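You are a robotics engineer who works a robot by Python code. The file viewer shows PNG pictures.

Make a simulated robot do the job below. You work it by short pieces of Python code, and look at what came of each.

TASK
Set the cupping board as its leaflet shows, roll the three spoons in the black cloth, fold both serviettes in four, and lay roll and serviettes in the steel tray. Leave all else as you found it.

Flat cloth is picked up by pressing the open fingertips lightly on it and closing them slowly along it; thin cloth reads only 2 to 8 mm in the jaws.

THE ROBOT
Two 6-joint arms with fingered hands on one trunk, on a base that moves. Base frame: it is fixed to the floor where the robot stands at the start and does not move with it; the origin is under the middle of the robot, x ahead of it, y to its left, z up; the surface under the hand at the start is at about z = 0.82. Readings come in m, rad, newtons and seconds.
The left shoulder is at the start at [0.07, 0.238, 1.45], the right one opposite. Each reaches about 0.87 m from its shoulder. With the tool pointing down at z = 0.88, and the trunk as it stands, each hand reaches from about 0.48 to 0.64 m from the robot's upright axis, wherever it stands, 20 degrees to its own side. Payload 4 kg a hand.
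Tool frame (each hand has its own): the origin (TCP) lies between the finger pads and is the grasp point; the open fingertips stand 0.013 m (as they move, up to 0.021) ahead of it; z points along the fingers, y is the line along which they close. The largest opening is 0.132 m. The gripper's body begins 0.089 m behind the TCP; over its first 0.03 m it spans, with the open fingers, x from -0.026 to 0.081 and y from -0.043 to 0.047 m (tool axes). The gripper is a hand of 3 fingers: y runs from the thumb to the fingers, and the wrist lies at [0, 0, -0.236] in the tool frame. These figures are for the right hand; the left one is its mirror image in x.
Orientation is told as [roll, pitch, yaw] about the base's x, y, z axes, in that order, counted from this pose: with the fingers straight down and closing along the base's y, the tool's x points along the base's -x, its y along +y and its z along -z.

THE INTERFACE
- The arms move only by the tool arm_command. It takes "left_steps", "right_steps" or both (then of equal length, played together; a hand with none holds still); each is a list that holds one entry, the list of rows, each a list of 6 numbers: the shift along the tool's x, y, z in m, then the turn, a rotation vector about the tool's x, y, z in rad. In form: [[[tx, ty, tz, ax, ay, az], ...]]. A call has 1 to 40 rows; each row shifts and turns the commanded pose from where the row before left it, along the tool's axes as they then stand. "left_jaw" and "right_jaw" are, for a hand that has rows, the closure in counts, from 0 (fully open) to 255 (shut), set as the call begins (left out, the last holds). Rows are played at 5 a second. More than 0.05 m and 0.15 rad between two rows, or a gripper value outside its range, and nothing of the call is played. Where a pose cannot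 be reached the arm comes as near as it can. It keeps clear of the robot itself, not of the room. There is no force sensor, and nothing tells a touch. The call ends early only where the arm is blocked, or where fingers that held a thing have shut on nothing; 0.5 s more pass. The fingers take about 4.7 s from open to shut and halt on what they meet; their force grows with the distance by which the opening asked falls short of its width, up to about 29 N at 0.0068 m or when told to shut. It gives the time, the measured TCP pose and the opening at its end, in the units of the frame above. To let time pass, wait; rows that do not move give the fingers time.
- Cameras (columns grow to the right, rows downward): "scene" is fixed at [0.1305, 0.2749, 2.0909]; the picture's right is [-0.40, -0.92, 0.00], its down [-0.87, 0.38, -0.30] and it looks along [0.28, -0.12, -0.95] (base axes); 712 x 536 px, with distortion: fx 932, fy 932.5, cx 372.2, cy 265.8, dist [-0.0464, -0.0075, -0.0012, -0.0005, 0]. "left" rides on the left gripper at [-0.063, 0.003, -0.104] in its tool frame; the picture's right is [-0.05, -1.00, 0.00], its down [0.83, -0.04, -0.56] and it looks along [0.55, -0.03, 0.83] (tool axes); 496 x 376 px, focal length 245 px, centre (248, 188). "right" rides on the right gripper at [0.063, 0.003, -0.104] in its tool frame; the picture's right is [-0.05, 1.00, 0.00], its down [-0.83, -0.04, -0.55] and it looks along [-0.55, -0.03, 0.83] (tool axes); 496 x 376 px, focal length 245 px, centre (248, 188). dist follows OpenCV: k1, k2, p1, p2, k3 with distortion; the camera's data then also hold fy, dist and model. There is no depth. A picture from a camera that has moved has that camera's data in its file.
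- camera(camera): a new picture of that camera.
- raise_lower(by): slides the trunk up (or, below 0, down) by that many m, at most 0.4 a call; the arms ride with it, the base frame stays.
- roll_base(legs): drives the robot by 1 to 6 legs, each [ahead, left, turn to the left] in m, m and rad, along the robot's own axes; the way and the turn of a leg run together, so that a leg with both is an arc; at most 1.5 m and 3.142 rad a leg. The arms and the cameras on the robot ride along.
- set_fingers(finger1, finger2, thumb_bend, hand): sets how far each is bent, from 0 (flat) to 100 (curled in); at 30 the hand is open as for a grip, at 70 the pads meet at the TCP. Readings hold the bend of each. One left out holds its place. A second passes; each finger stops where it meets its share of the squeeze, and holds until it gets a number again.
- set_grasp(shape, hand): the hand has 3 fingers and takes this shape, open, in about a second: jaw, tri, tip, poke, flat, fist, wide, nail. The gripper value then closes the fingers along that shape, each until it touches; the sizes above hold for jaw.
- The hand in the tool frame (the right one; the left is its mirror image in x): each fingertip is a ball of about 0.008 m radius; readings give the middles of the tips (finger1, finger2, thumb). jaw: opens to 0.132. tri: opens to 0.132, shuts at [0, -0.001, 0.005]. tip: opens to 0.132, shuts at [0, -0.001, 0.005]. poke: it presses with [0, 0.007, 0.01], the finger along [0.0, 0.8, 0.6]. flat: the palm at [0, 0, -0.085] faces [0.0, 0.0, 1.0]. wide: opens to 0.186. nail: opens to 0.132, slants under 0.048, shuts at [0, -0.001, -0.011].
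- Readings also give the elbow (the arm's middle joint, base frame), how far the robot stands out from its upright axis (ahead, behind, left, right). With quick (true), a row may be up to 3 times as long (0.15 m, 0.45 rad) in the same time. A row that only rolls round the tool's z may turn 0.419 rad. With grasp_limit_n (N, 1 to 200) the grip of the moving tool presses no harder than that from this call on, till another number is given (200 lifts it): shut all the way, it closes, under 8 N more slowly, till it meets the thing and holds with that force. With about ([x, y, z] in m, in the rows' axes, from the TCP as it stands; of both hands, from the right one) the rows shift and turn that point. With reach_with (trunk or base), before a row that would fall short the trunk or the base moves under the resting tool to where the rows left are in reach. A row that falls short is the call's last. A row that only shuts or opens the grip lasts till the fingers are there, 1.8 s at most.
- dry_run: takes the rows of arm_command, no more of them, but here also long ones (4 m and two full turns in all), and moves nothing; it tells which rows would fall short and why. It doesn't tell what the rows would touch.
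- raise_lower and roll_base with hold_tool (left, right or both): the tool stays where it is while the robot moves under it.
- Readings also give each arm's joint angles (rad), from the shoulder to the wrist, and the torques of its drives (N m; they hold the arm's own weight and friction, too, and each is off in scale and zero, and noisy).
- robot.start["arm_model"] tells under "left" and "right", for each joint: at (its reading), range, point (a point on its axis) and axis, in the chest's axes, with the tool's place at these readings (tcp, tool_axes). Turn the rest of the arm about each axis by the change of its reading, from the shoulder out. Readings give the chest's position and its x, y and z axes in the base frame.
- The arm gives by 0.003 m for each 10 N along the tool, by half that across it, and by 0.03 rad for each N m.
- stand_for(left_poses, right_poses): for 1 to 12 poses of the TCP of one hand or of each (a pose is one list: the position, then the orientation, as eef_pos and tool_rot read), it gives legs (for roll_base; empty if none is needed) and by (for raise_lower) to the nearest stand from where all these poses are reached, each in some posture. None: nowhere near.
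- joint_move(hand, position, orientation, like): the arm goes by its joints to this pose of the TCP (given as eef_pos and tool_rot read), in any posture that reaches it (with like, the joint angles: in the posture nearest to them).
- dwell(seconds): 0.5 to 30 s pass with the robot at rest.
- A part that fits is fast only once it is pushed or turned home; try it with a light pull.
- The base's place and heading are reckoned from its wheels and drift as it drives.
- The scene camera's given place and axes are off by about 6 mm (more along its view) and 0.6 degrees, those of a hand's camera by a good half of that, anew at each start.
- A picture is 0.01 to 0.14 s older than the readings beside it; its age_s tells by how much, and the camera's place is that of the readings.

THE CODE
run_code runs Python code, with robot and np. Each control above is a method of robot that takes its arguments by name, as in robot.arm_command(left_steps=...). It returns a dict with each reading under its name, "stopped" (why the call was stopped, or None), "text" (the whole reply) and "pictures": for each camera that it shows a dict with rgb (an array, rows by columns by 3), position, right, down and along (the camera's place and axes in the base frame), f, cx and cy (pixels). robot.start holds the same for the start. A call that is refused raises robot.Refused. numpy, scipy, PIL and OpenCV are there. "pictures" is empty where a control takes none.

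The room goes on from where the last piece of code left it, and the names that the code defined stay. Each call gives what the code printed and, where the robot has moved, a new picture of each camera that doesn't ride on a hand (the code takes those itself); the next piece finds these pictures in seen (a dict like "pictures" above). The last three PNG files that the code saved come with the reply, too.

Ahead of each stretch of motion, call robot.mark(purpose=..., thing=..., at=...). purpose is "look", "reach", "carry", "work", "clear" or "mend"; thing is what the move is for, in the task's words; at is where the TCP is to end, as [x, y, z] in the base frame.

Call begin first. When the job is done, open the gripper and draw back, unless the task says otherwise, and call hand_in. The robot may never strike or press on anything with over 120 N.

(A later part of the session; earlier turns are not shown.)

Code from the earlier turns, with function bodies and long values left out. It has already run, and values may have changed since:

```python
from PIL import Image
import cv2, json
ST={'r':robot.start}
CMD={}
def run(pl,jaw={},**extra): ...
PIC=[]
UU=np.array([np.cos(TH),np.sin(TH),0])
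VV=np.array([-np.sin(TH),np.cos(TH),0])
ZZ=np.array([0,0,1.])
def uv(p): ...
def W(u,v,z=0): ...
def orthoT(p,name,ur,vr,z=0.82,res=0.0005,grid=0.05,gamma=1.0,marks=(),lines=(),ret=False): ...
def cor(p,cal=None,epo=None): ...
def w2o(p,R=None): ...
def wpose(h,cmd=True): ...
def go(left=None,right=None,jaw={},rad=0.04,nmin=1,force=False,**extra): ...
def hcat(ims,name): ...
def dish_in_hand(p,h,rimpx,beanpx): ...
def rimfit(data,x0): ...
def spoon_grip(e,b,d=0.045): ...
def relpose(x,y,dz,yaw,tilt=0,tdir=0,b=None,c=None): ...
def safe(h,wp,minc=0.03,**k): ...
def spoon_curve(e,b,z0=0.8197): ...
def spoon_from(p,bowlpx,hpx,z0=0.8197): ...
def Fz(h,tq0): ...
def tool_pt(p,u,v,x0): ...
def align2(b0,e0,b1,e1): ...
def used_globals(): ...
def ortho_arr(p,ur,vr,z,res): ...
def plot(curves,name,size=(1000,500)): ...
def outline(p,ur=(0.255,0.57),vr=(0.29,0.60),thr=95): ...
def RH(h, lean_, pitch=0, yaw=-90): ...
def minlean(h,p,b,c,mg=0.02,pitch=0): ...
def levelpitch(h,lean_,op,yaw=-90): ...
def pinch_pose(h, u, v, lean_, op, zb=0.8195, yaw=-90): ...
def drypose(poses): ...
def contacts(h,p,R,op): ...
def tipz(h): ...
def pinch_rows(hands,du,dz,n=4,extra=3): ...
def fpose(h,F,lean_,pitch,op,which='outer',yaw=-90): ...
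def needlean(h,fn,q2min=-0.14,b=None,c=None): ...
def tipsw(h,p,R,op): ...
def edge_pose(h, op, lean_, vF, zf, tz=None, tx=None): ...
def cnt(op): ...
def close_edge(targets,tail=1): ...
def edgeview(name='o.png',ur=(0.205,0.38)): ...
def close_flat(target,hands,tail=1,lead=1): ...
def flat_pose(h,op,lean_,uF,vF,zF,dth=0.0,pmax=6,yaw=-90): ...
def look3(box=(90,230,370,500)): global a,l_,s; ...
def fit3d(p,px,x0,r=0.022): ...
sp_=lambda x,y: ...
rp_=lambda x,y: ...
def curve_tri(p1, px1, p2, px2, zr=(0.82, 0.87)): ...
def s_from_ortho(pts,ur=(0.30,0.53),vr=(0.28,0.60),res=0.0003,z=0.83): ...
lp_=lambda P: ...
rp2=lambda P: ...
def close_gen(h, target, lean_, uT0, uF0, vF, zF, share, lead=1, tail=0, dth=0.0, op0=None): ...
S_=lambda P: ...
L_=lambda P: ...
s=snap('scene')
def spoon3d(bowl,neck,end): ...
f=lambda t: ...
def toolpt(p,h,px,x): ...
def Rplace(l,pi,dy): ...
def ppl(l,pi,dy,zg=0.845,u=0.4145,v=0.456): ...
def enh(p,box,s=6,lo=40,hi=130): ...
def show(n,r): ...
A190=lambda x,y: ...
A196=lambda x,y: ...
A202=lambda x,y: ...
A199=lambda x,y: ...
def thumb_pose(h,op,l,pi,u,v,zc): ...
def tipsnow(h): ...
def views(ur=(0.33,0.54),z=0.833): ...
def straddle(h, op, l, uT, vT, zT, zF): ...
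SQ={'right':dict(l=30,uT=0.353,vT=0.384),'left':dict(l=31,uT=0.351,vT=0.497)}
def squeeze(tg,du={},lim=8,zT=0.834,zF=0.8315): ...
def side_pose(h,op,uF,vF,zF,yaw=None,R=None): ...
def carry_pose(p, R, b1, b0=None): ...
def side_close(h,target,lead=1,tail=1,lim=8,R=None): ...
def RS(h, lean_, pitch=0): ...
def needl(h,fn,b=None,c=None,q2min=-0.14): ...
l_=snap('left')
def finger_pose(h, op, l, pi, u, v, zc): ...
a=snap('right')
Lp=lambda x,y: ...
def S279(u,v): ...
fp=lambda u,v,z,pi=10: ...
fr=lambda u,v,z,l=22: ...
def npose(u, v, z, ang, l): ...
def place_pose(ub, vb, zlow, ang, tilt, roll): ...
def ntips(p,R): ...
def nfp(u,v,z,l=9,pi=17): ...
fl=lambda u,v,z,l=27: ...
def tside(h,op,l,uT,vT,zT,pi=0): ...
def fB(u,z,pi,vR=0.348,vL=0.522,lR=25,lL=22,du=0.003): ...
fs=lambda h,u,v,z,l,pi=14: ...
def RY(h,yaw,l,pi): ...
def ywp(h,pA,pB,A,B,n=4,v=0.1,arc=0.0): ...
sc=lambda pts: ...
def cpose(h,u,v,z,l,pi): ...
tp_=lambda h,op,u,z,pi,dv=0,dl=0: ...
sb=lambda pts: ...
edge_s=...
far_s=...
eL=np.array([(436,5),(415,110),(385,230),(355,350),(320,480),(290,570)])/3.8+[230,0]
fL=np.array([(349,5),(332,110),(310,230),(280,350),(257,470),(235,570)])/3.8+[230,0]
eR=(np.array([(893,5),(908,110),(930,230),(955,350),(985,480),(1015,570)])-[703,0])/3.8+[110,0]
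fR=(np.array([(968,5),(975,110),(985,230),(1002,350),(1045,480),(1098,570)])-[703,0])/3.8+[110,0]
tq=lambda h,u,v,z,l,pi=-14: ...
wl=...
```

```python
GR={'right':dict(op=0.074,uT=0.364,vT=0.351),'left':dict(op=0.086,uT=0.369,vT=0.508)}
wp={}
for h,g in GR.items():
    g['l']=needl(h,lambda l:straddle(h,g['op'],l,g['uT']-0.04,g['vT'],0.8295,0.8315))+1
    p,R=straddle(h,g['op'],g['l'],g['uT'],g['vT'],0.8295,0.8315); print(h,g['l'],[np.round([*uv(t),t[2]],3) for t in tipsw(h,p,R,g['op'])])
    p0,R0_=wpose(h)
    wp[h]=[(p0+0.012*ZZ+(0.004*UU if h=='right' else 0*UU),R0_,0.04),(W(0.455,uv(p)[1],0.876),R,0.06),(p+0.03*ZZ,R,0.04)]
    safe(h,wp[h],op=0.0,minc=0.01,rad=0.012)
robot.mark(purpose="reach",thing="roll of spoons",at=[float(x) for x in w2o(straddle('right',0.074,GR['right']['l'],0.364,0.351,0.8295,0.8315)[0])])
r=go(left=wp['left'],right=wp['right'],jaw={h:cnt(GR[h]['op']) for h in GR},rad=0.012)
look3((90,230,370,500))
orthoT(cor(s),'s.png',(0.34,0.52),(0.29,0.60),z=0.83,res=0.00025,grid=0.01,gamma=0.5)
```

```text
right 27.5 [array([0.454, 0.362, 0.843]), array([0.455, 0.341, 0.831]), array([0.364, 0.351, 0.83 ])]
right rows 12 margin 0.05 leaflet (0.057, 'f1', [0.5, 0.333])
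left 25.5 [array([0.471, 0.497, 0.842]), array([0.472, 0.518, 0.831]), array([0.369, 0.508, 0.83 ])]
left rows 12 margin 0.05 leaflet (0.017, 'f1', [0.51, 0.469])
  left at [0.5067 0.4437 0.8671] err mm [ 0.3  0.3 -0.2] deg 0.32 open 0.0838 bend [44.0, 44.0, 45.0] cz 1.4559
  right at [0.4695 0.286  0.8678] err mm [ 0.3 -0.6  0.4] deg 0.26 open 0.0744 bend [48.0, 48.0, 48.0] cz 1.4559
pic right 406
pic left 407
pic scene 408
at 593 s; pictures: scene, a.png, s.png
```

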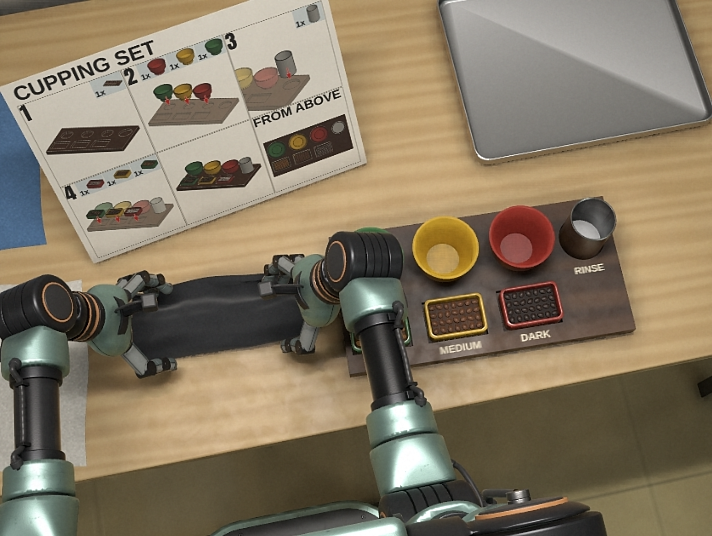

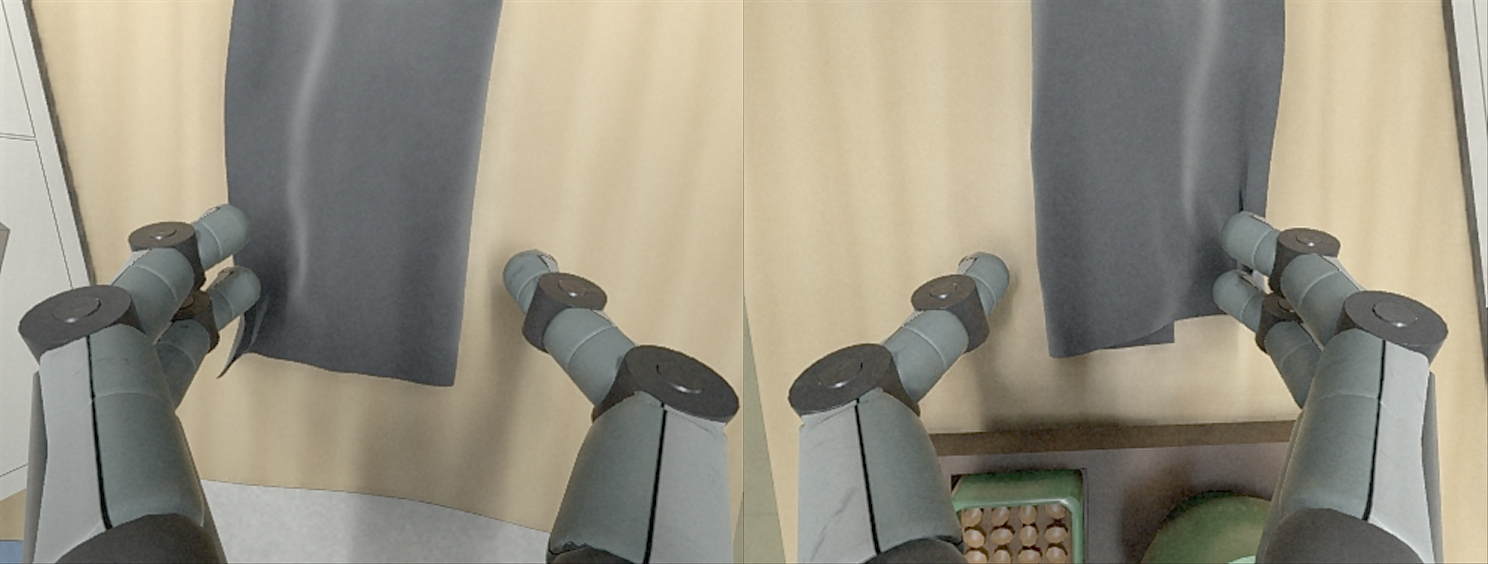

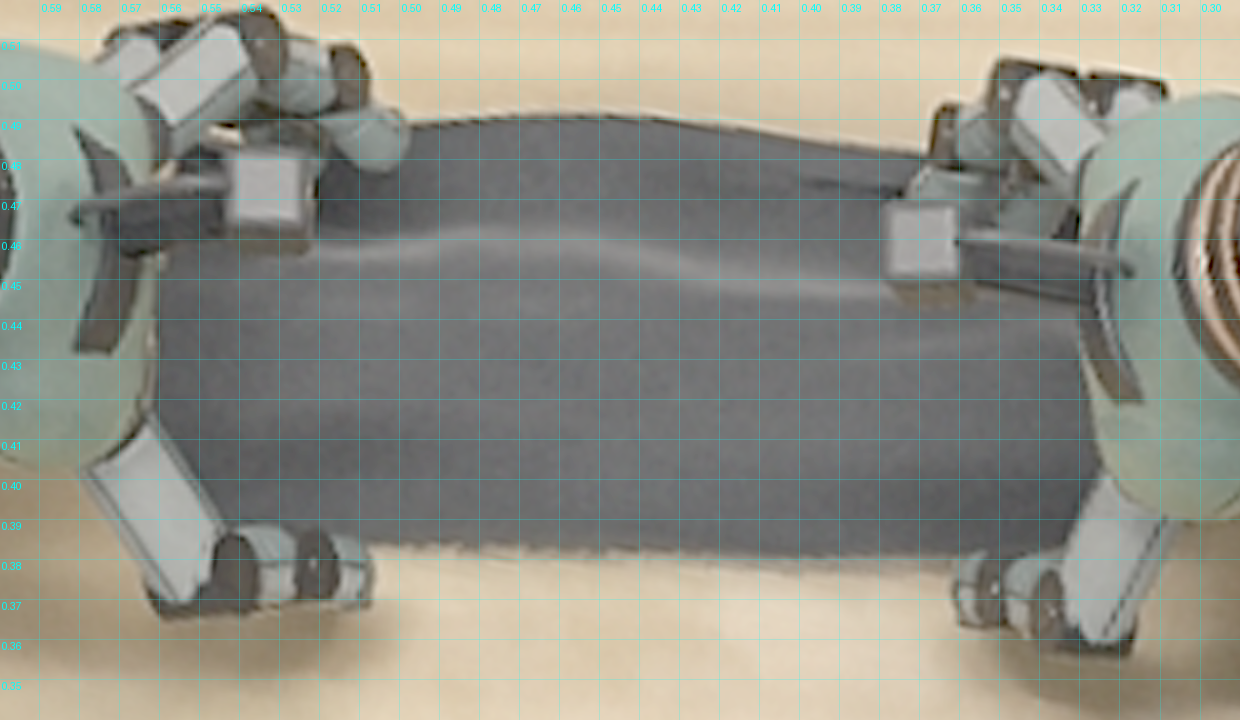

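```python
def orthoE(p,ur,vr,z,lo,hi,res=0.0002):
    im=np.array(orthoT(cor(p),None,ur,vr,z=z,res=res,grid=0.01,gamma=1.0)).astype(float)
    g=cv2.GaussianBlur(im,(0,0),2.0); return Image.fromarray(np.clip((g-lo)/(hi-lo)*255,0,255).astype(np.uint8))
hcat([orthoE(l_,(0.36,0.51),(0.44,0.58),0.833,15,90),orthoE(a,(0.36,0.51),(0.29,0.44),0.833,15,90)],'a.png')
hcat([orthoE(PIC[401],(0.36,0.51),(0.44,0.58),0.833,15,90),orthoE(PIC[403],(0.36,0.51),(0.29,0.44),0.833,15,90)],'b.png')
```

```text
at 593 s; pictures: a.png, b.png
```

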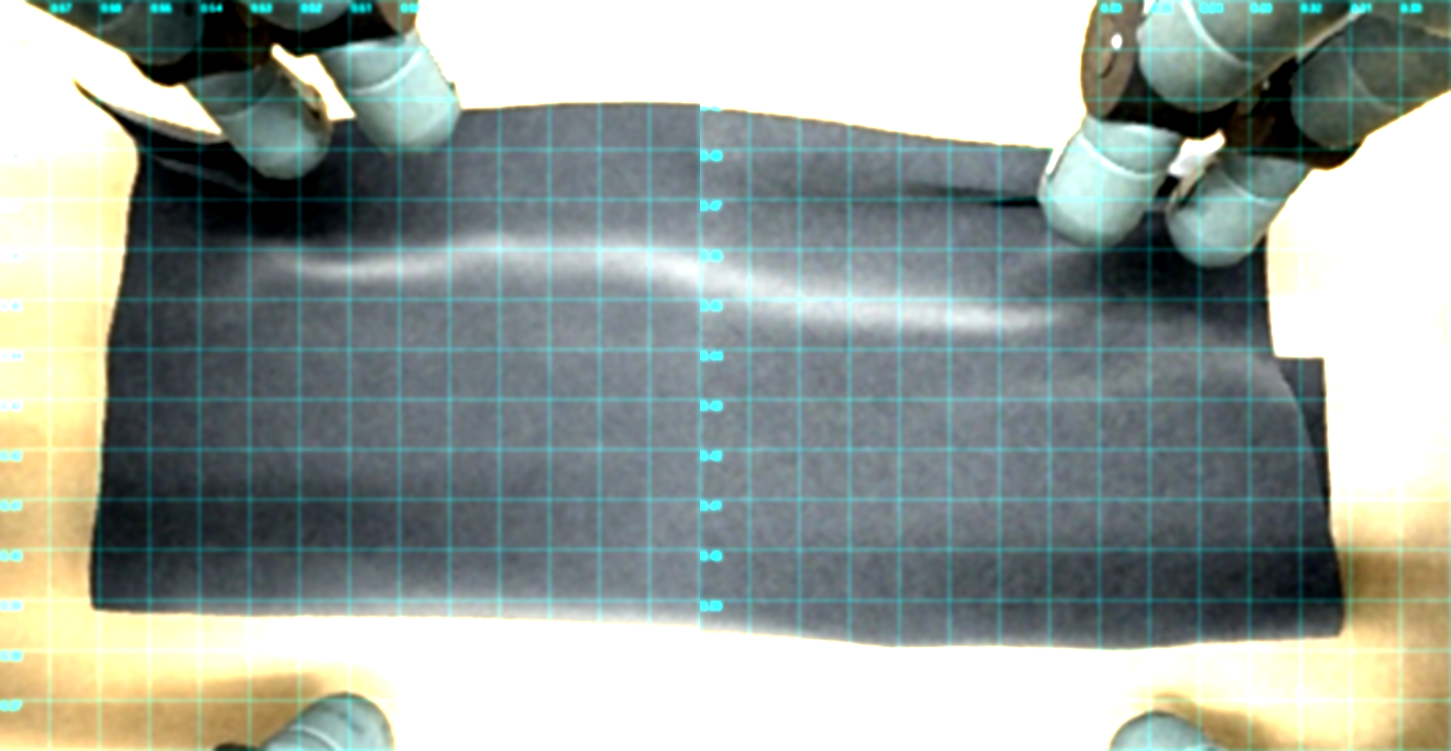

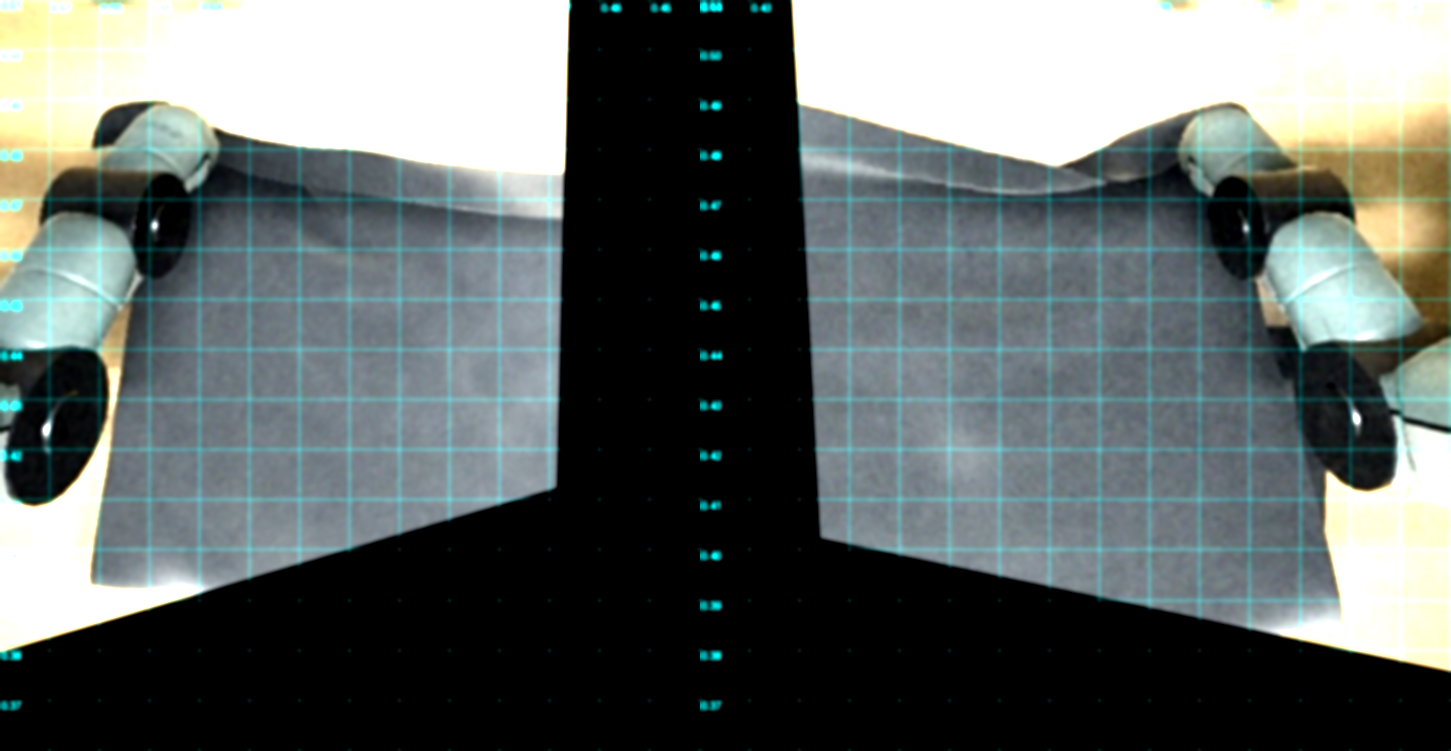

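```python
for h,g in GR.items(): g['op']=ST['r'][h+'_opening']
wp={h:[(*straddle(h,g['op'],g['l'],g['uT'],g['vT'],0.8297,0.8315),0.03)] for h,g in GR.items()}
r=go(left=wp['left'],right=wp['right'])
SQ.update({h:dict(l=g['l'],uT=g['uT'],vT=g['vT']) for h,g in GR.items()})
r=squeeze({'right':0.054,'left':0.064},du={'right':0.007,'left':0.009},lim=3,zT=0.8295,zF=0.831)
print(tipsnow('left'),tipsnow('right'))
look3((90,230,370,500))
```

```text
left at [0.5057 0.4439 0.8384] err mm [0.4 0.3 1. ] deg 0.31 open 0.0838 bend [44.0, 44.0, 45.0] cz 1.456
  right at [0.4695 0.2863 0.8387] err mm [ 0.1 -0.3  1.2] deg 0.22 open 0.0744 bend [48.0, 48.0, 48.0] cz 1.456
  right at [0.4662 0.2869 0.8387] err mm [ 0.1 -0.2  1.6] deg 0.39 open 0.0532 bend [54.0, 54.0, 54.0] cz 1.456
  left at [0.5037 0.4448 0.8386] err mm [-0.6  1.1  1.6] deg 0.87 open 0.0651 bend [52.0, 52.0, 48.0] cz 1.456
[(np.float64(0.4549), np.float64(0.497), np.float64(0.8413)), (np.float64(0.4579), np.float64(0.5193), np.float64(0.8313)), (np.float64(0.3745), np.float64(0.5079), np.float64(0.8291))] [(np.float64(0.4404), np.float64(0.3623), np.float64(0.8414)), (np.float64(0.4428), np.float64(0.3411), np.float64(0.8314)), (np.float64(0.3713), np.float64(0.3504), np.float64(0.8291))]
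pic right 409
pic left 410
pic scene 411
at 597 s; pictures: scene, a.png, s.png
```

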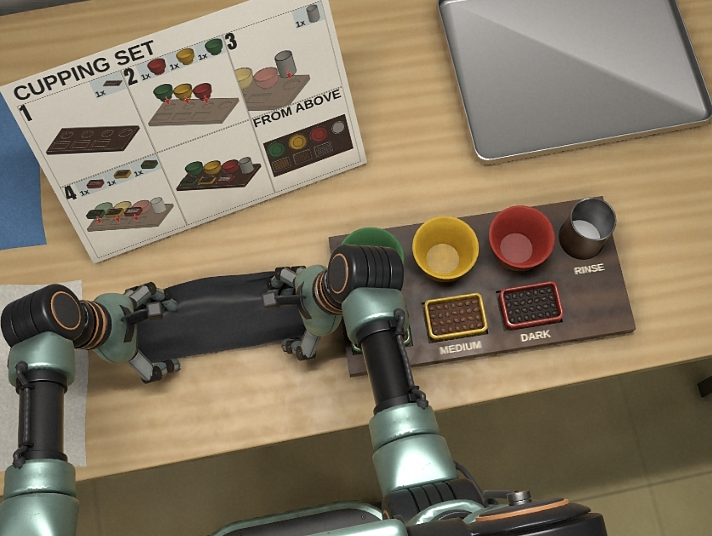

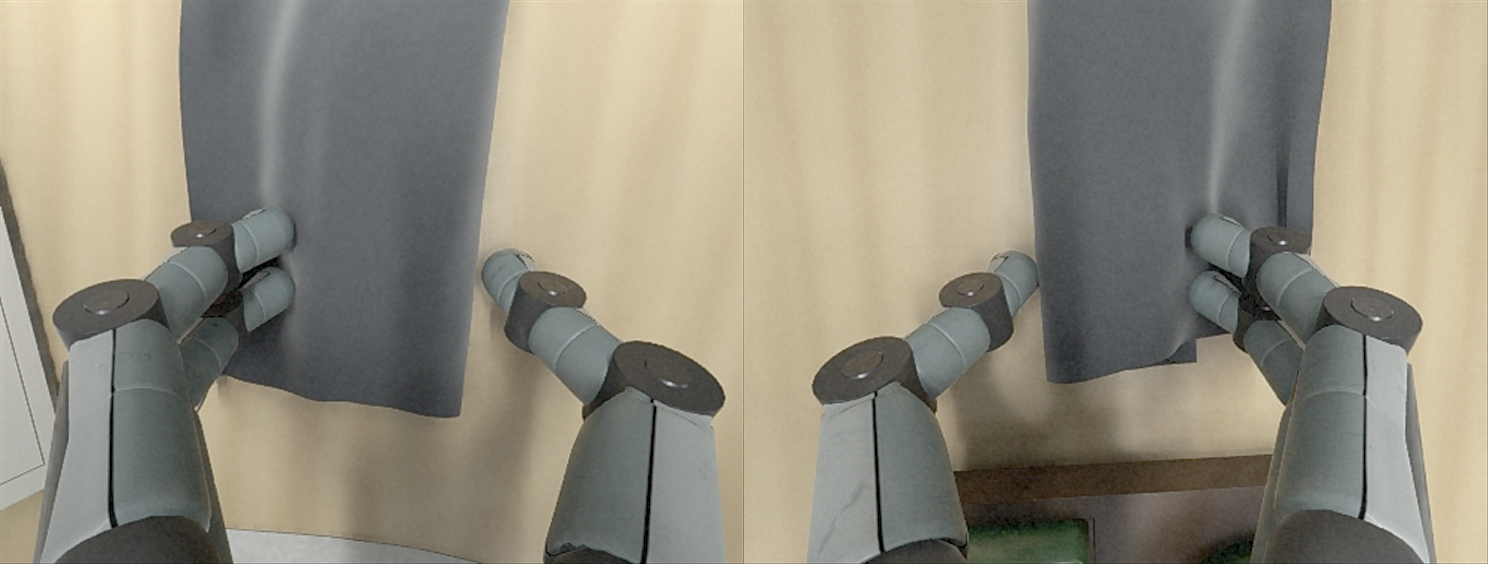

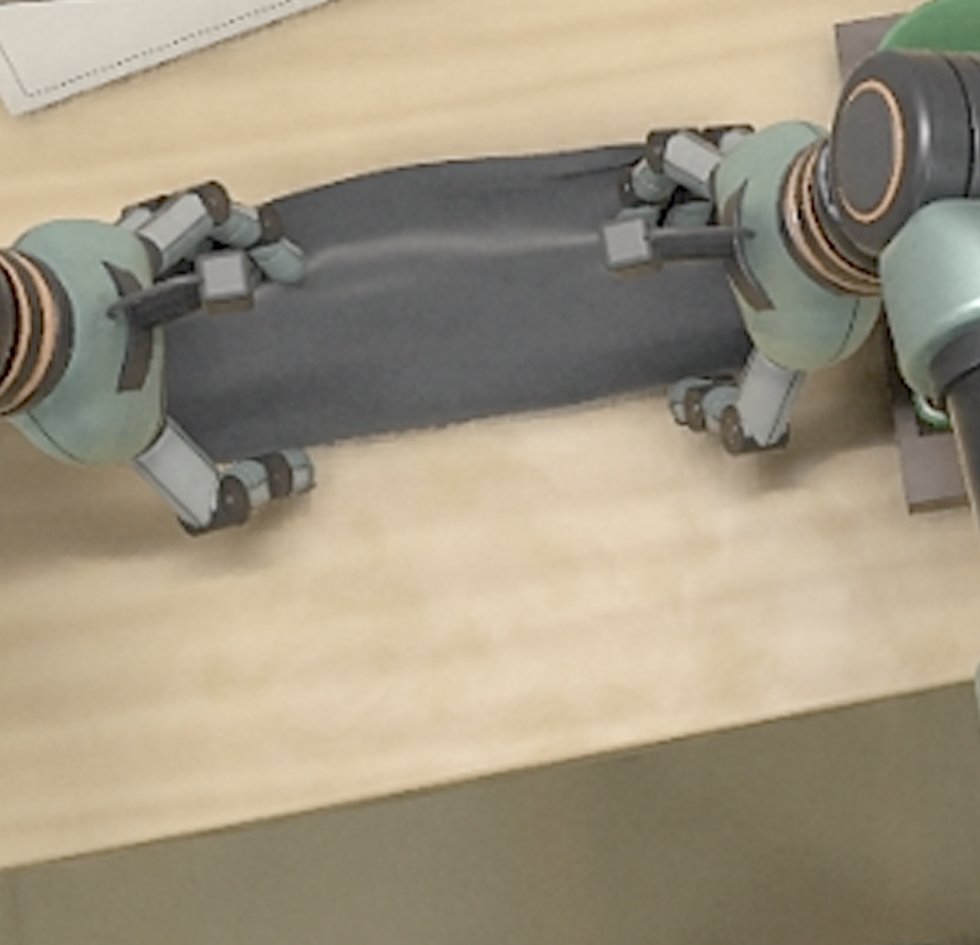

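```python
r=squeeze({'right':0.043,'left':0.050},du={'right':0.005,'left':0.009},lim=3,zT=0.8308,zF=0.8315)
print(tipsnow('left'),tipsnow('right'))
look3((90,230,370,500))
```

```text
right at [0.466  0.2876 0.8385] err mm [0.4 0.4 0.5] deg 0.39 open 0.0407 bend [59.0, 58.0, 58.0] cz 1.4559
  left at [0.5064 0.4445 0.8386] err mm [0.1 1.1 0.7] deg 0.27 open 0.0502 bend [57.0, 57.0, 53.0] cz 1.4559
[(np.float64(0.4509), np.float64(0.4972), np.float64(0.8415)), (np.float64(0.452), np.float64(0.5185), np.float64(0.8314)), (np.float64(0.3848), np.float64(0.508), np.float64(0.8311))] [(np.float64(0.4328), np.float64(0.3619), np.float64(0.8438)), (np.float64(0.4338), np.float64(0.3407), np.float64(0.8311)), (np.float64(0.3785), np.float64(0.3502), np.float64(0.8323))]
pic right 412
pic left 413
pic scene 414
at 599 s; pictures: scene, a.png, s.png
```

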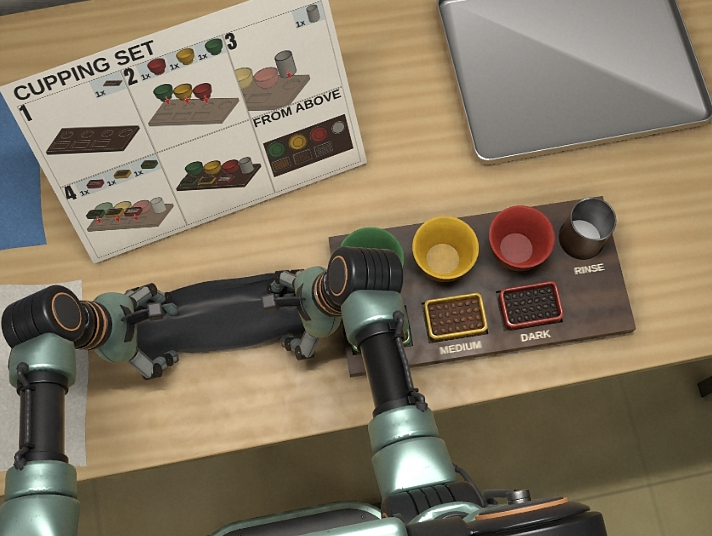

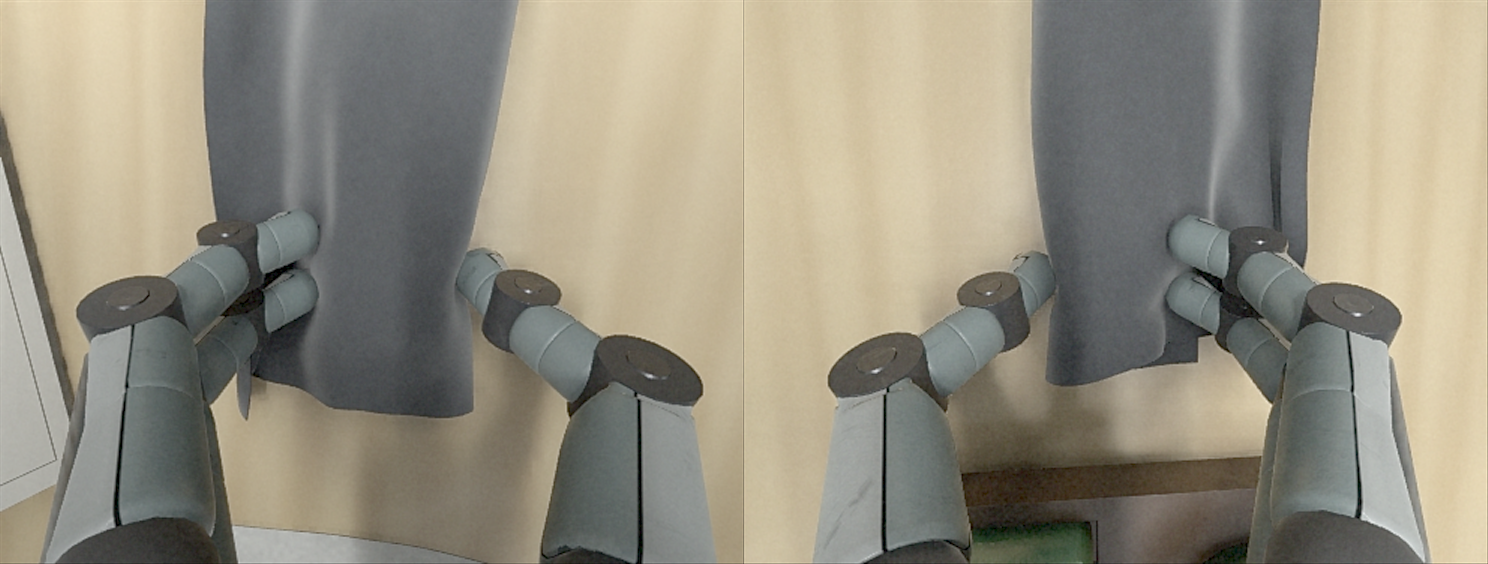

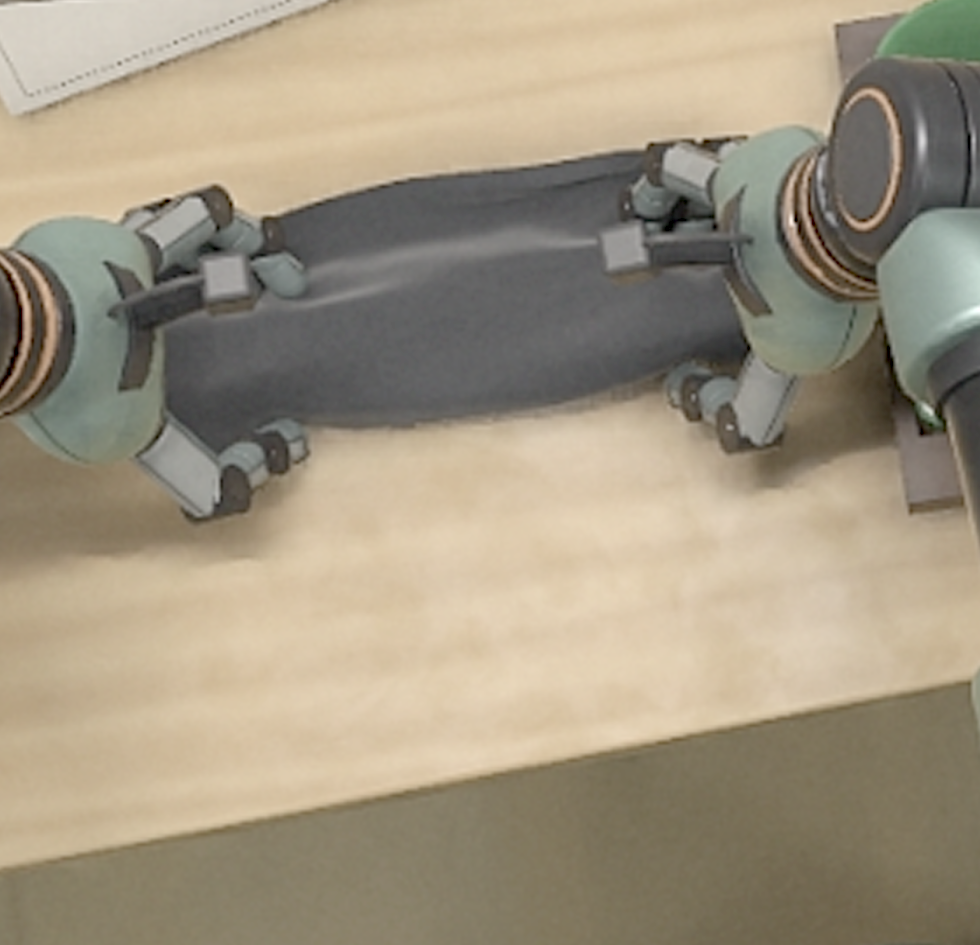

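```python
r=squeeze({'right':0.032,'left':0.040},du={'right':0.004,'left':0.004},lim=3,zT=0.8298,zF=0.8312)
r=run({h:[CMD[h]]*2 for h in GR})
print(tipsnow('left'),tipsnow('right'))
look3((90,230,370,500))
```

```text
right at [0.4641 0.2874 0.8386] err mm [ 0.2 -0.1  1.3] deg 0.37 open 0.0348 bend [60.0, 60.0, 60.0] cz 1.456
  left at [0.5044 0.4448 0.8391] err mm [-0.7  1.2  1.9] deg 0.26 open 0.0425 bend [60.0, 59.0, 55.0] cz 1.456
  right at [0.4638 0.2875 0.8383] err mm [-0.1  0.   1. ] deg 0.25 open 0.0315 bend [61.0, 61.0, 60.0] cz 1.456
  left at [0.5048 0.4448 0.8393] err mm [-0.3  1.2  2.1] deg 0.26 open 0.0389 bend [61.0, 60.0, 57.0] cz 1.456
[(np.float64(0.4428), np.float64(0.4972), np.float64(0.8414)), (np.float64(0.4456), np.float64(0.5185), np.float64(0.8313)), (np.float64(0.3902), np.float64(0.5084), np.float64(0.8293))] [(np.float64(0.4258), np.float64(0.3623), np.float64(0.8417)), (np.float64(0.4276), np.float64(0.3405), np.float64(0.8308)), (np.float64(0.382), np.float64(0.3502), np.float64(0.8306))]
pic right 415
pic left 416
pic scene 417
at 601 s; pictures: scene, a.png, s.png
```

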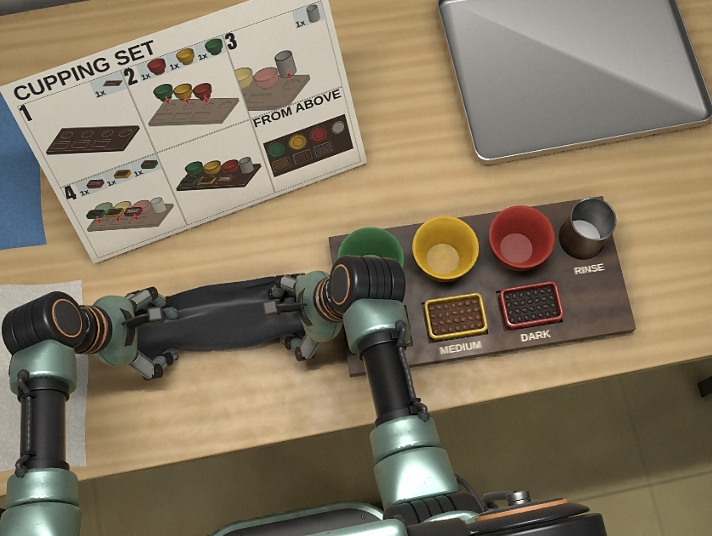

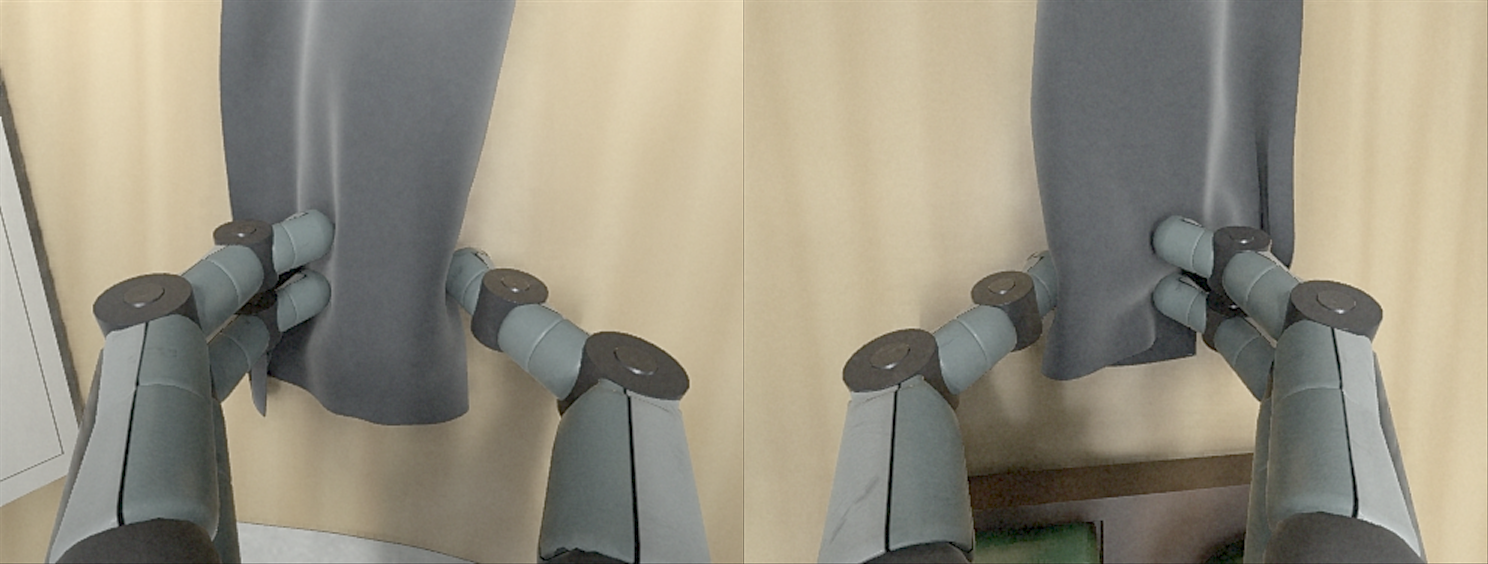

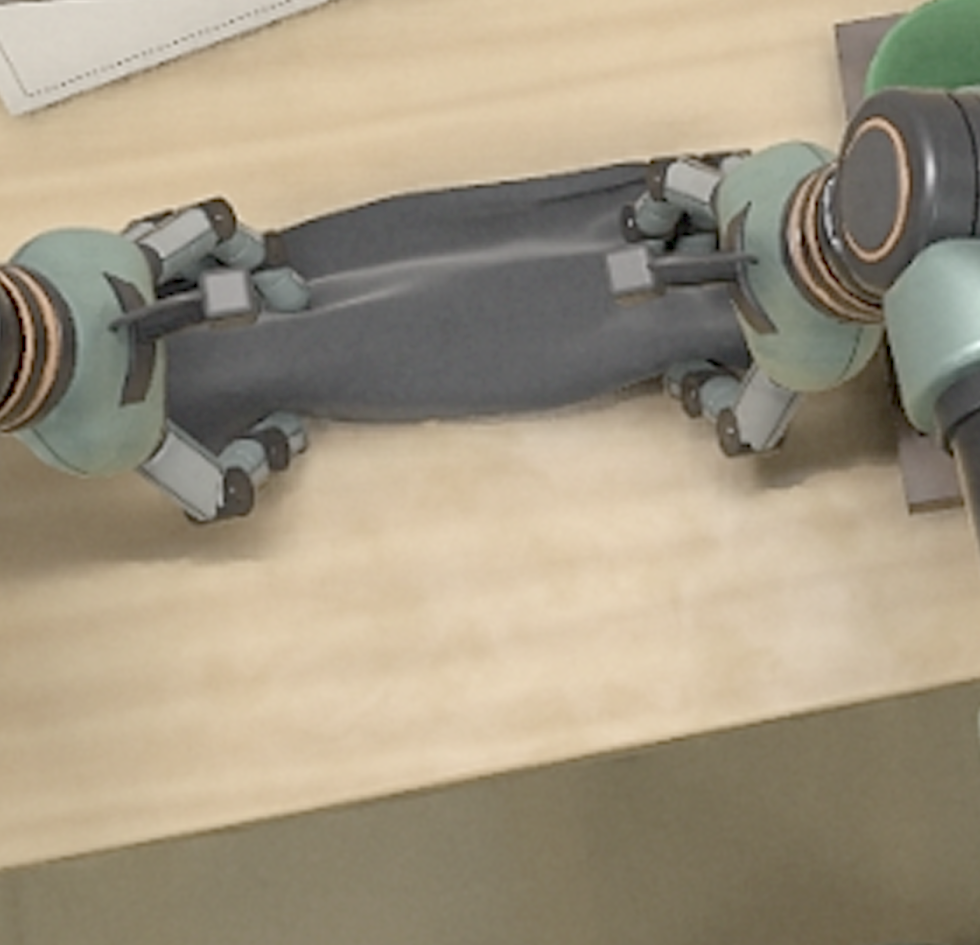

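```python
r=squeeze({'right':0.016,'left':0.024},du={'right':0.014,'left':0.014},lim=5,zT=0.830,zF=0.831)
print(tipsnow('left'),tipsnow('right'))
look3((90,230,370,500))
```

```text
right at [0.4689 0.2867 0.8384] err mm [-0.6  0.1  1.1] deg 0.30 open 0.0249 bend [64.0, 63.0, 63.0] cz 1.456
  left at [0.5104 0.4441 0.839 ] err mm [-0.4  1.5  1.8] deg 0.23 open 0.0308 bend [64.0, 63.0, 60.0] cz 1.456
[(np.float64(0.4419), np.float64(0.4972), np.float64(0.8421)), (np.float64(0.4462), np.float64(0.5194), np.float64(0.8317)), (np.float64(0.402), np.float64(0.5086), np.float64(0.8309))] [(np.float64(0.4283), np.float64(0.3616), np.float64(0.842)), (np.float64(0.4307), np.float64(0.3404), np.float64(0.832)), (np.float64(0.3917), np.float64(0.3508), np.float64(0.8309))]
pic right 418
pic left 419
pic scene 420
at 604 s; pictures: scene, a.png, s.png
```

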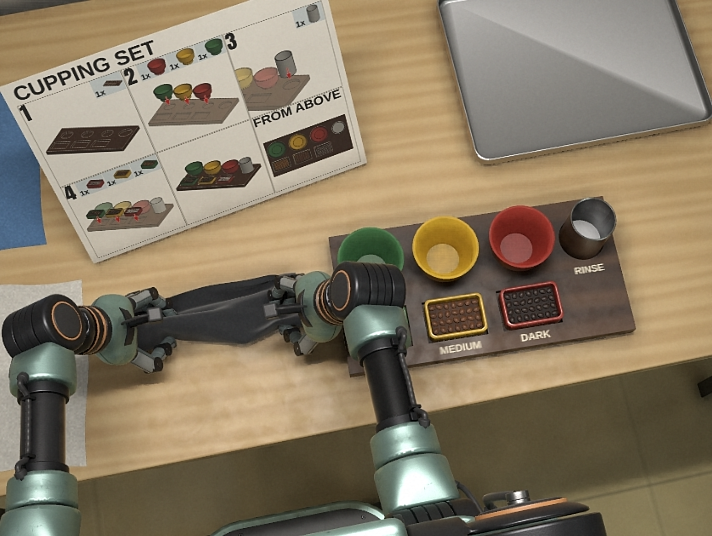

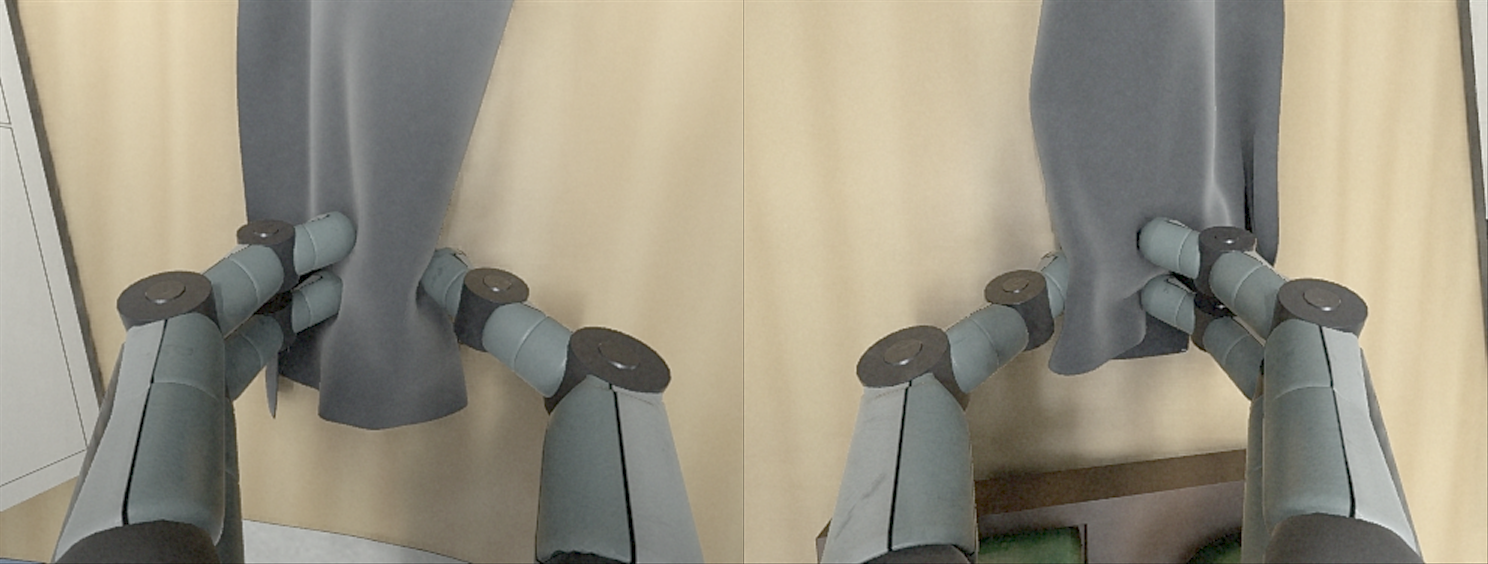

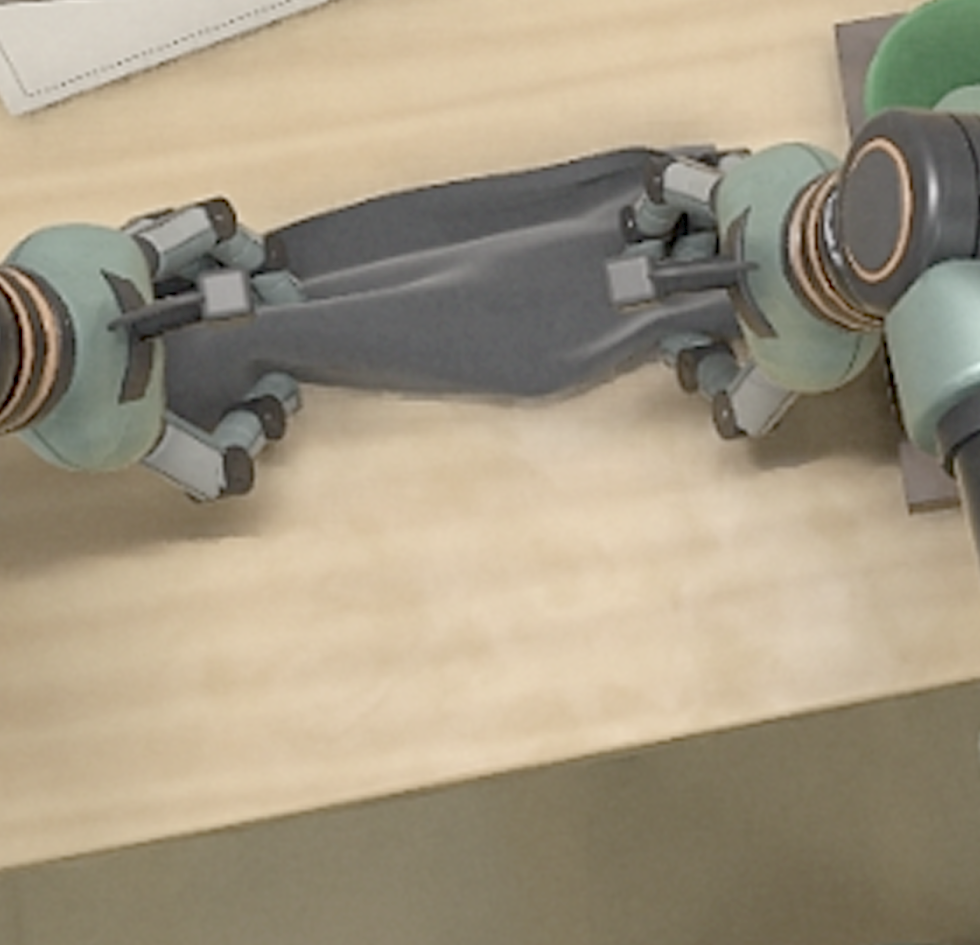

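```python
r=run({h:[CMD[h]]*3 for h in GR},{'left':255,'right':255},grasp_limit_n=5)
robot.mark(purpose="work",thing="roll of spoons, tail tucked under",at=[float(x) for x in w2o(wpose('right')[0])])
G0={h:wpose(h) for h in GR}
r=go(left=[(G0['left'][0]+0.017*ZZ-0.006*UU,G0['left'][1],0.02)],right=[(G0['right'][0]+0.017*ZZ-0.006*UU,G0['right'][1],0.02)])
print(tipsnow('left'),tipsnow('right'))
look3((90,230,370,500))
```

```text
right at [0.4699 0.2865 0.8377] err mm [ 0.4 -0.1  0.4] deg 0.32 open 0.0172 bend [67.0, 67.0, 65.0] cz 1.4559
  left at [0.5118 0.4441 0.8381] err mm [1.  1.5 0.9] deg 0.25 open 0.0183 bend [67.0, 68.0, 63.0] cz 1.4559
  left at [0.5052 0.4441 0.8537] err mm [ 0.3  0.5 -0.5] deg 0.25 open 0.015 bend [68.0, 68.0, 64.0] cz 1.4559
  right at [0.4643 0.2876 0.8547] err mm [0.7 0.1 0.4] deg 0.32 open 0.0077 bend [68.0, 67.0, 68.0] cz 1.4559
[(np.float64(0.4304), np.float64(0.4966), np.float64(0.8569)), (np.float64(0.4335), np.float64(0.5191), np.float64(0.8469)), (np.float64(0.4031), np.float64(0.5084), np.float64(0.8487))] [(np.float64(0.4143), np.float64(0.3619), np.float64(0.858)), (np.float64(0.4178), np.float64(0.3404), np.float64(0.8467)), (np.float64(0.3918), np.float64(0.3511), np.float64(0.8479))]
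pic right 421
pic left 422
pic scene 423
at 611 s; pictures: scene, a.png, s.png
```

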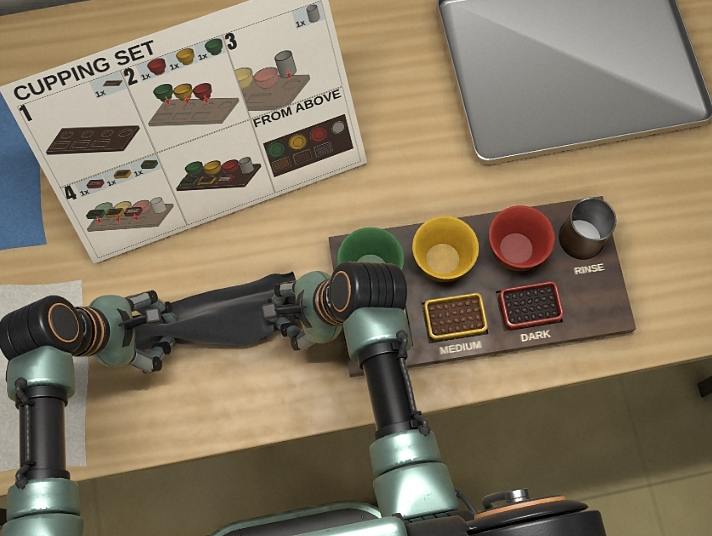

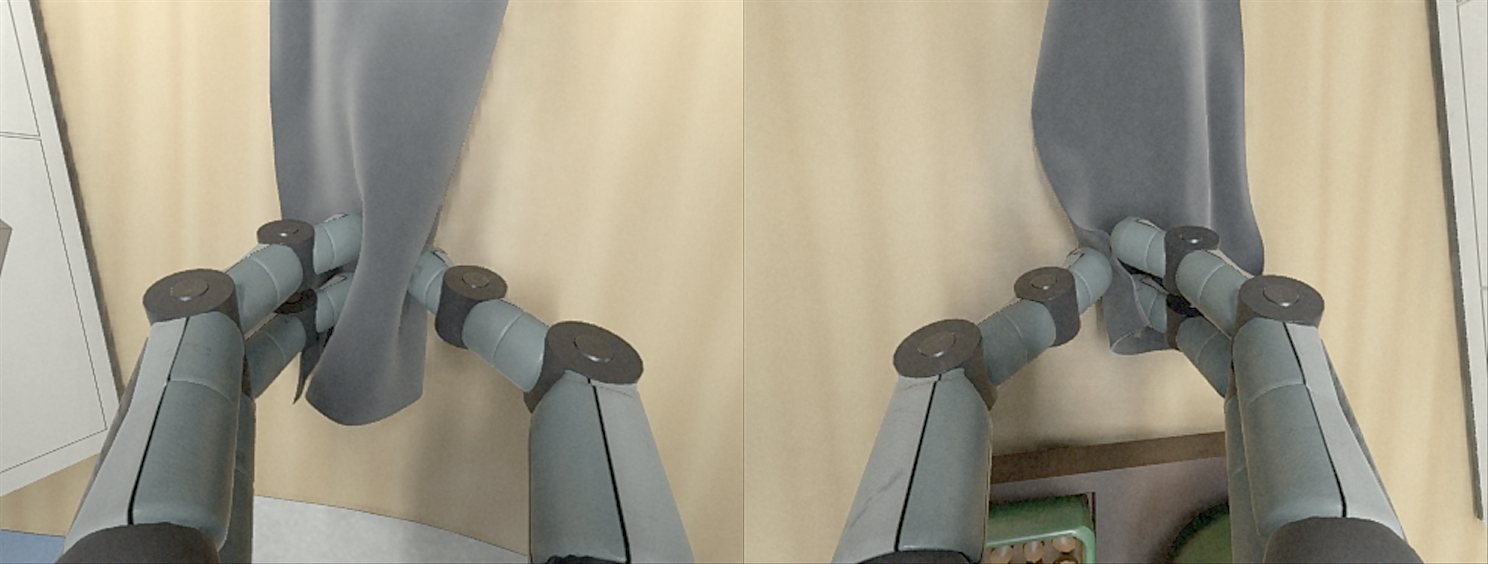

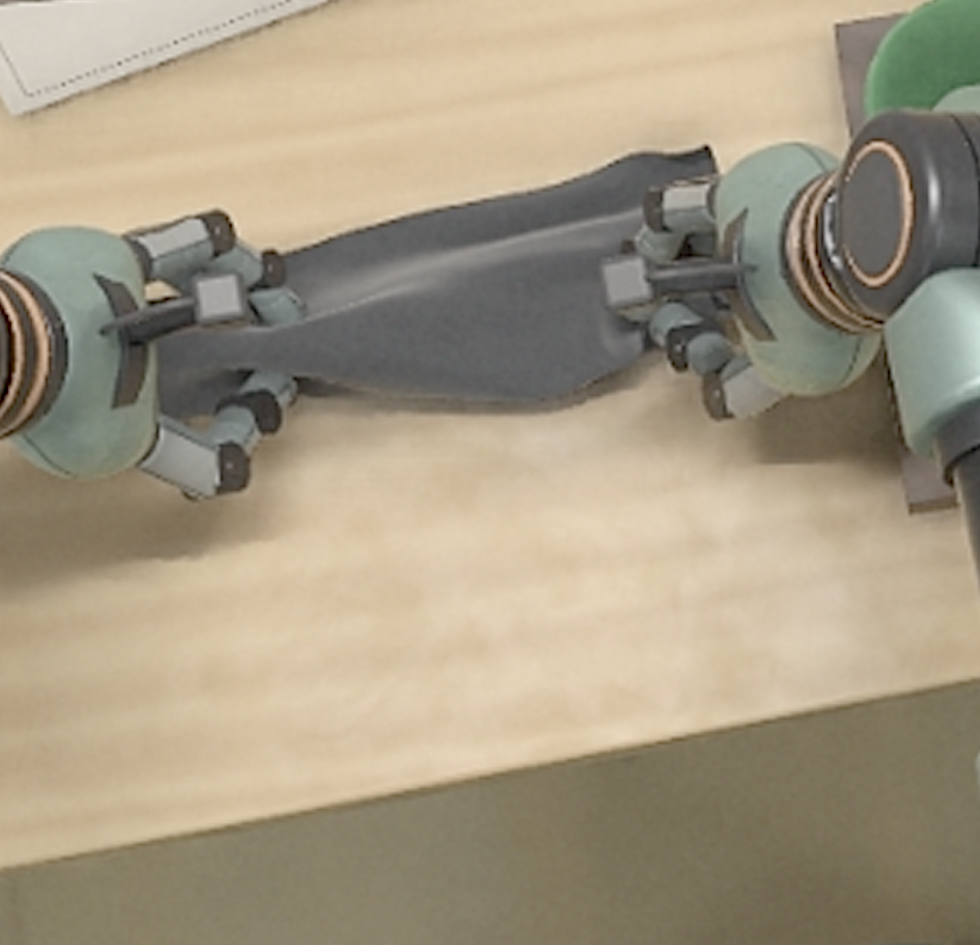

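```python
r=go(left=[(G0['left'][0]+0.04*ZZ-0.015*UU+0.002*VV,G0['left'][1],0.02)],right=[(G0['right'][0]+0.043*ZZ-0.012*UU-0.002*VV,G0['right'][1],0.02)])
print(tipsnow('left'),tipsnow('right'))
look3((90,230,370,500))
```

```text
STOPPED stopped in row 7 (left hand): the held thing left the tool; the commanded pose is now the measured one
  left at [0.4966 0.4483 0.8768] err mm [ 0.2  1.2 -0.4] deg 0.25 open 0.0 bend [71.0, 71.0, 70.0] cz 1.4559
  right at [0.4588 0.2869 0.8805] err mm [1.5 0.3 0.2] deg 0.32 open 0.0 bend [71.0, 71.0, 70.0] cz 1.4559
[(np.float64(0.4143), np.float64(0.5003), np.float64(0.8791)), (np.float64(0.4169), np.float64(0.5212), np.float64(0.8686)), (np.float64(0.4037), np.float64(0.5111), np.float64(0.8727))] [(np.float64(0.4037), np.float64(0.3609), np.float64(0.8807)), (np.float64(0.4079), np.float64(0.3397), np.float64(0.8711)), (np.float64(0.3932), np.float64(0.3495), np.float64(0.8755))]
pic right 424
pic left 425
pic scene 426
at 613 s; pictures: scene, a.png, s.png
```

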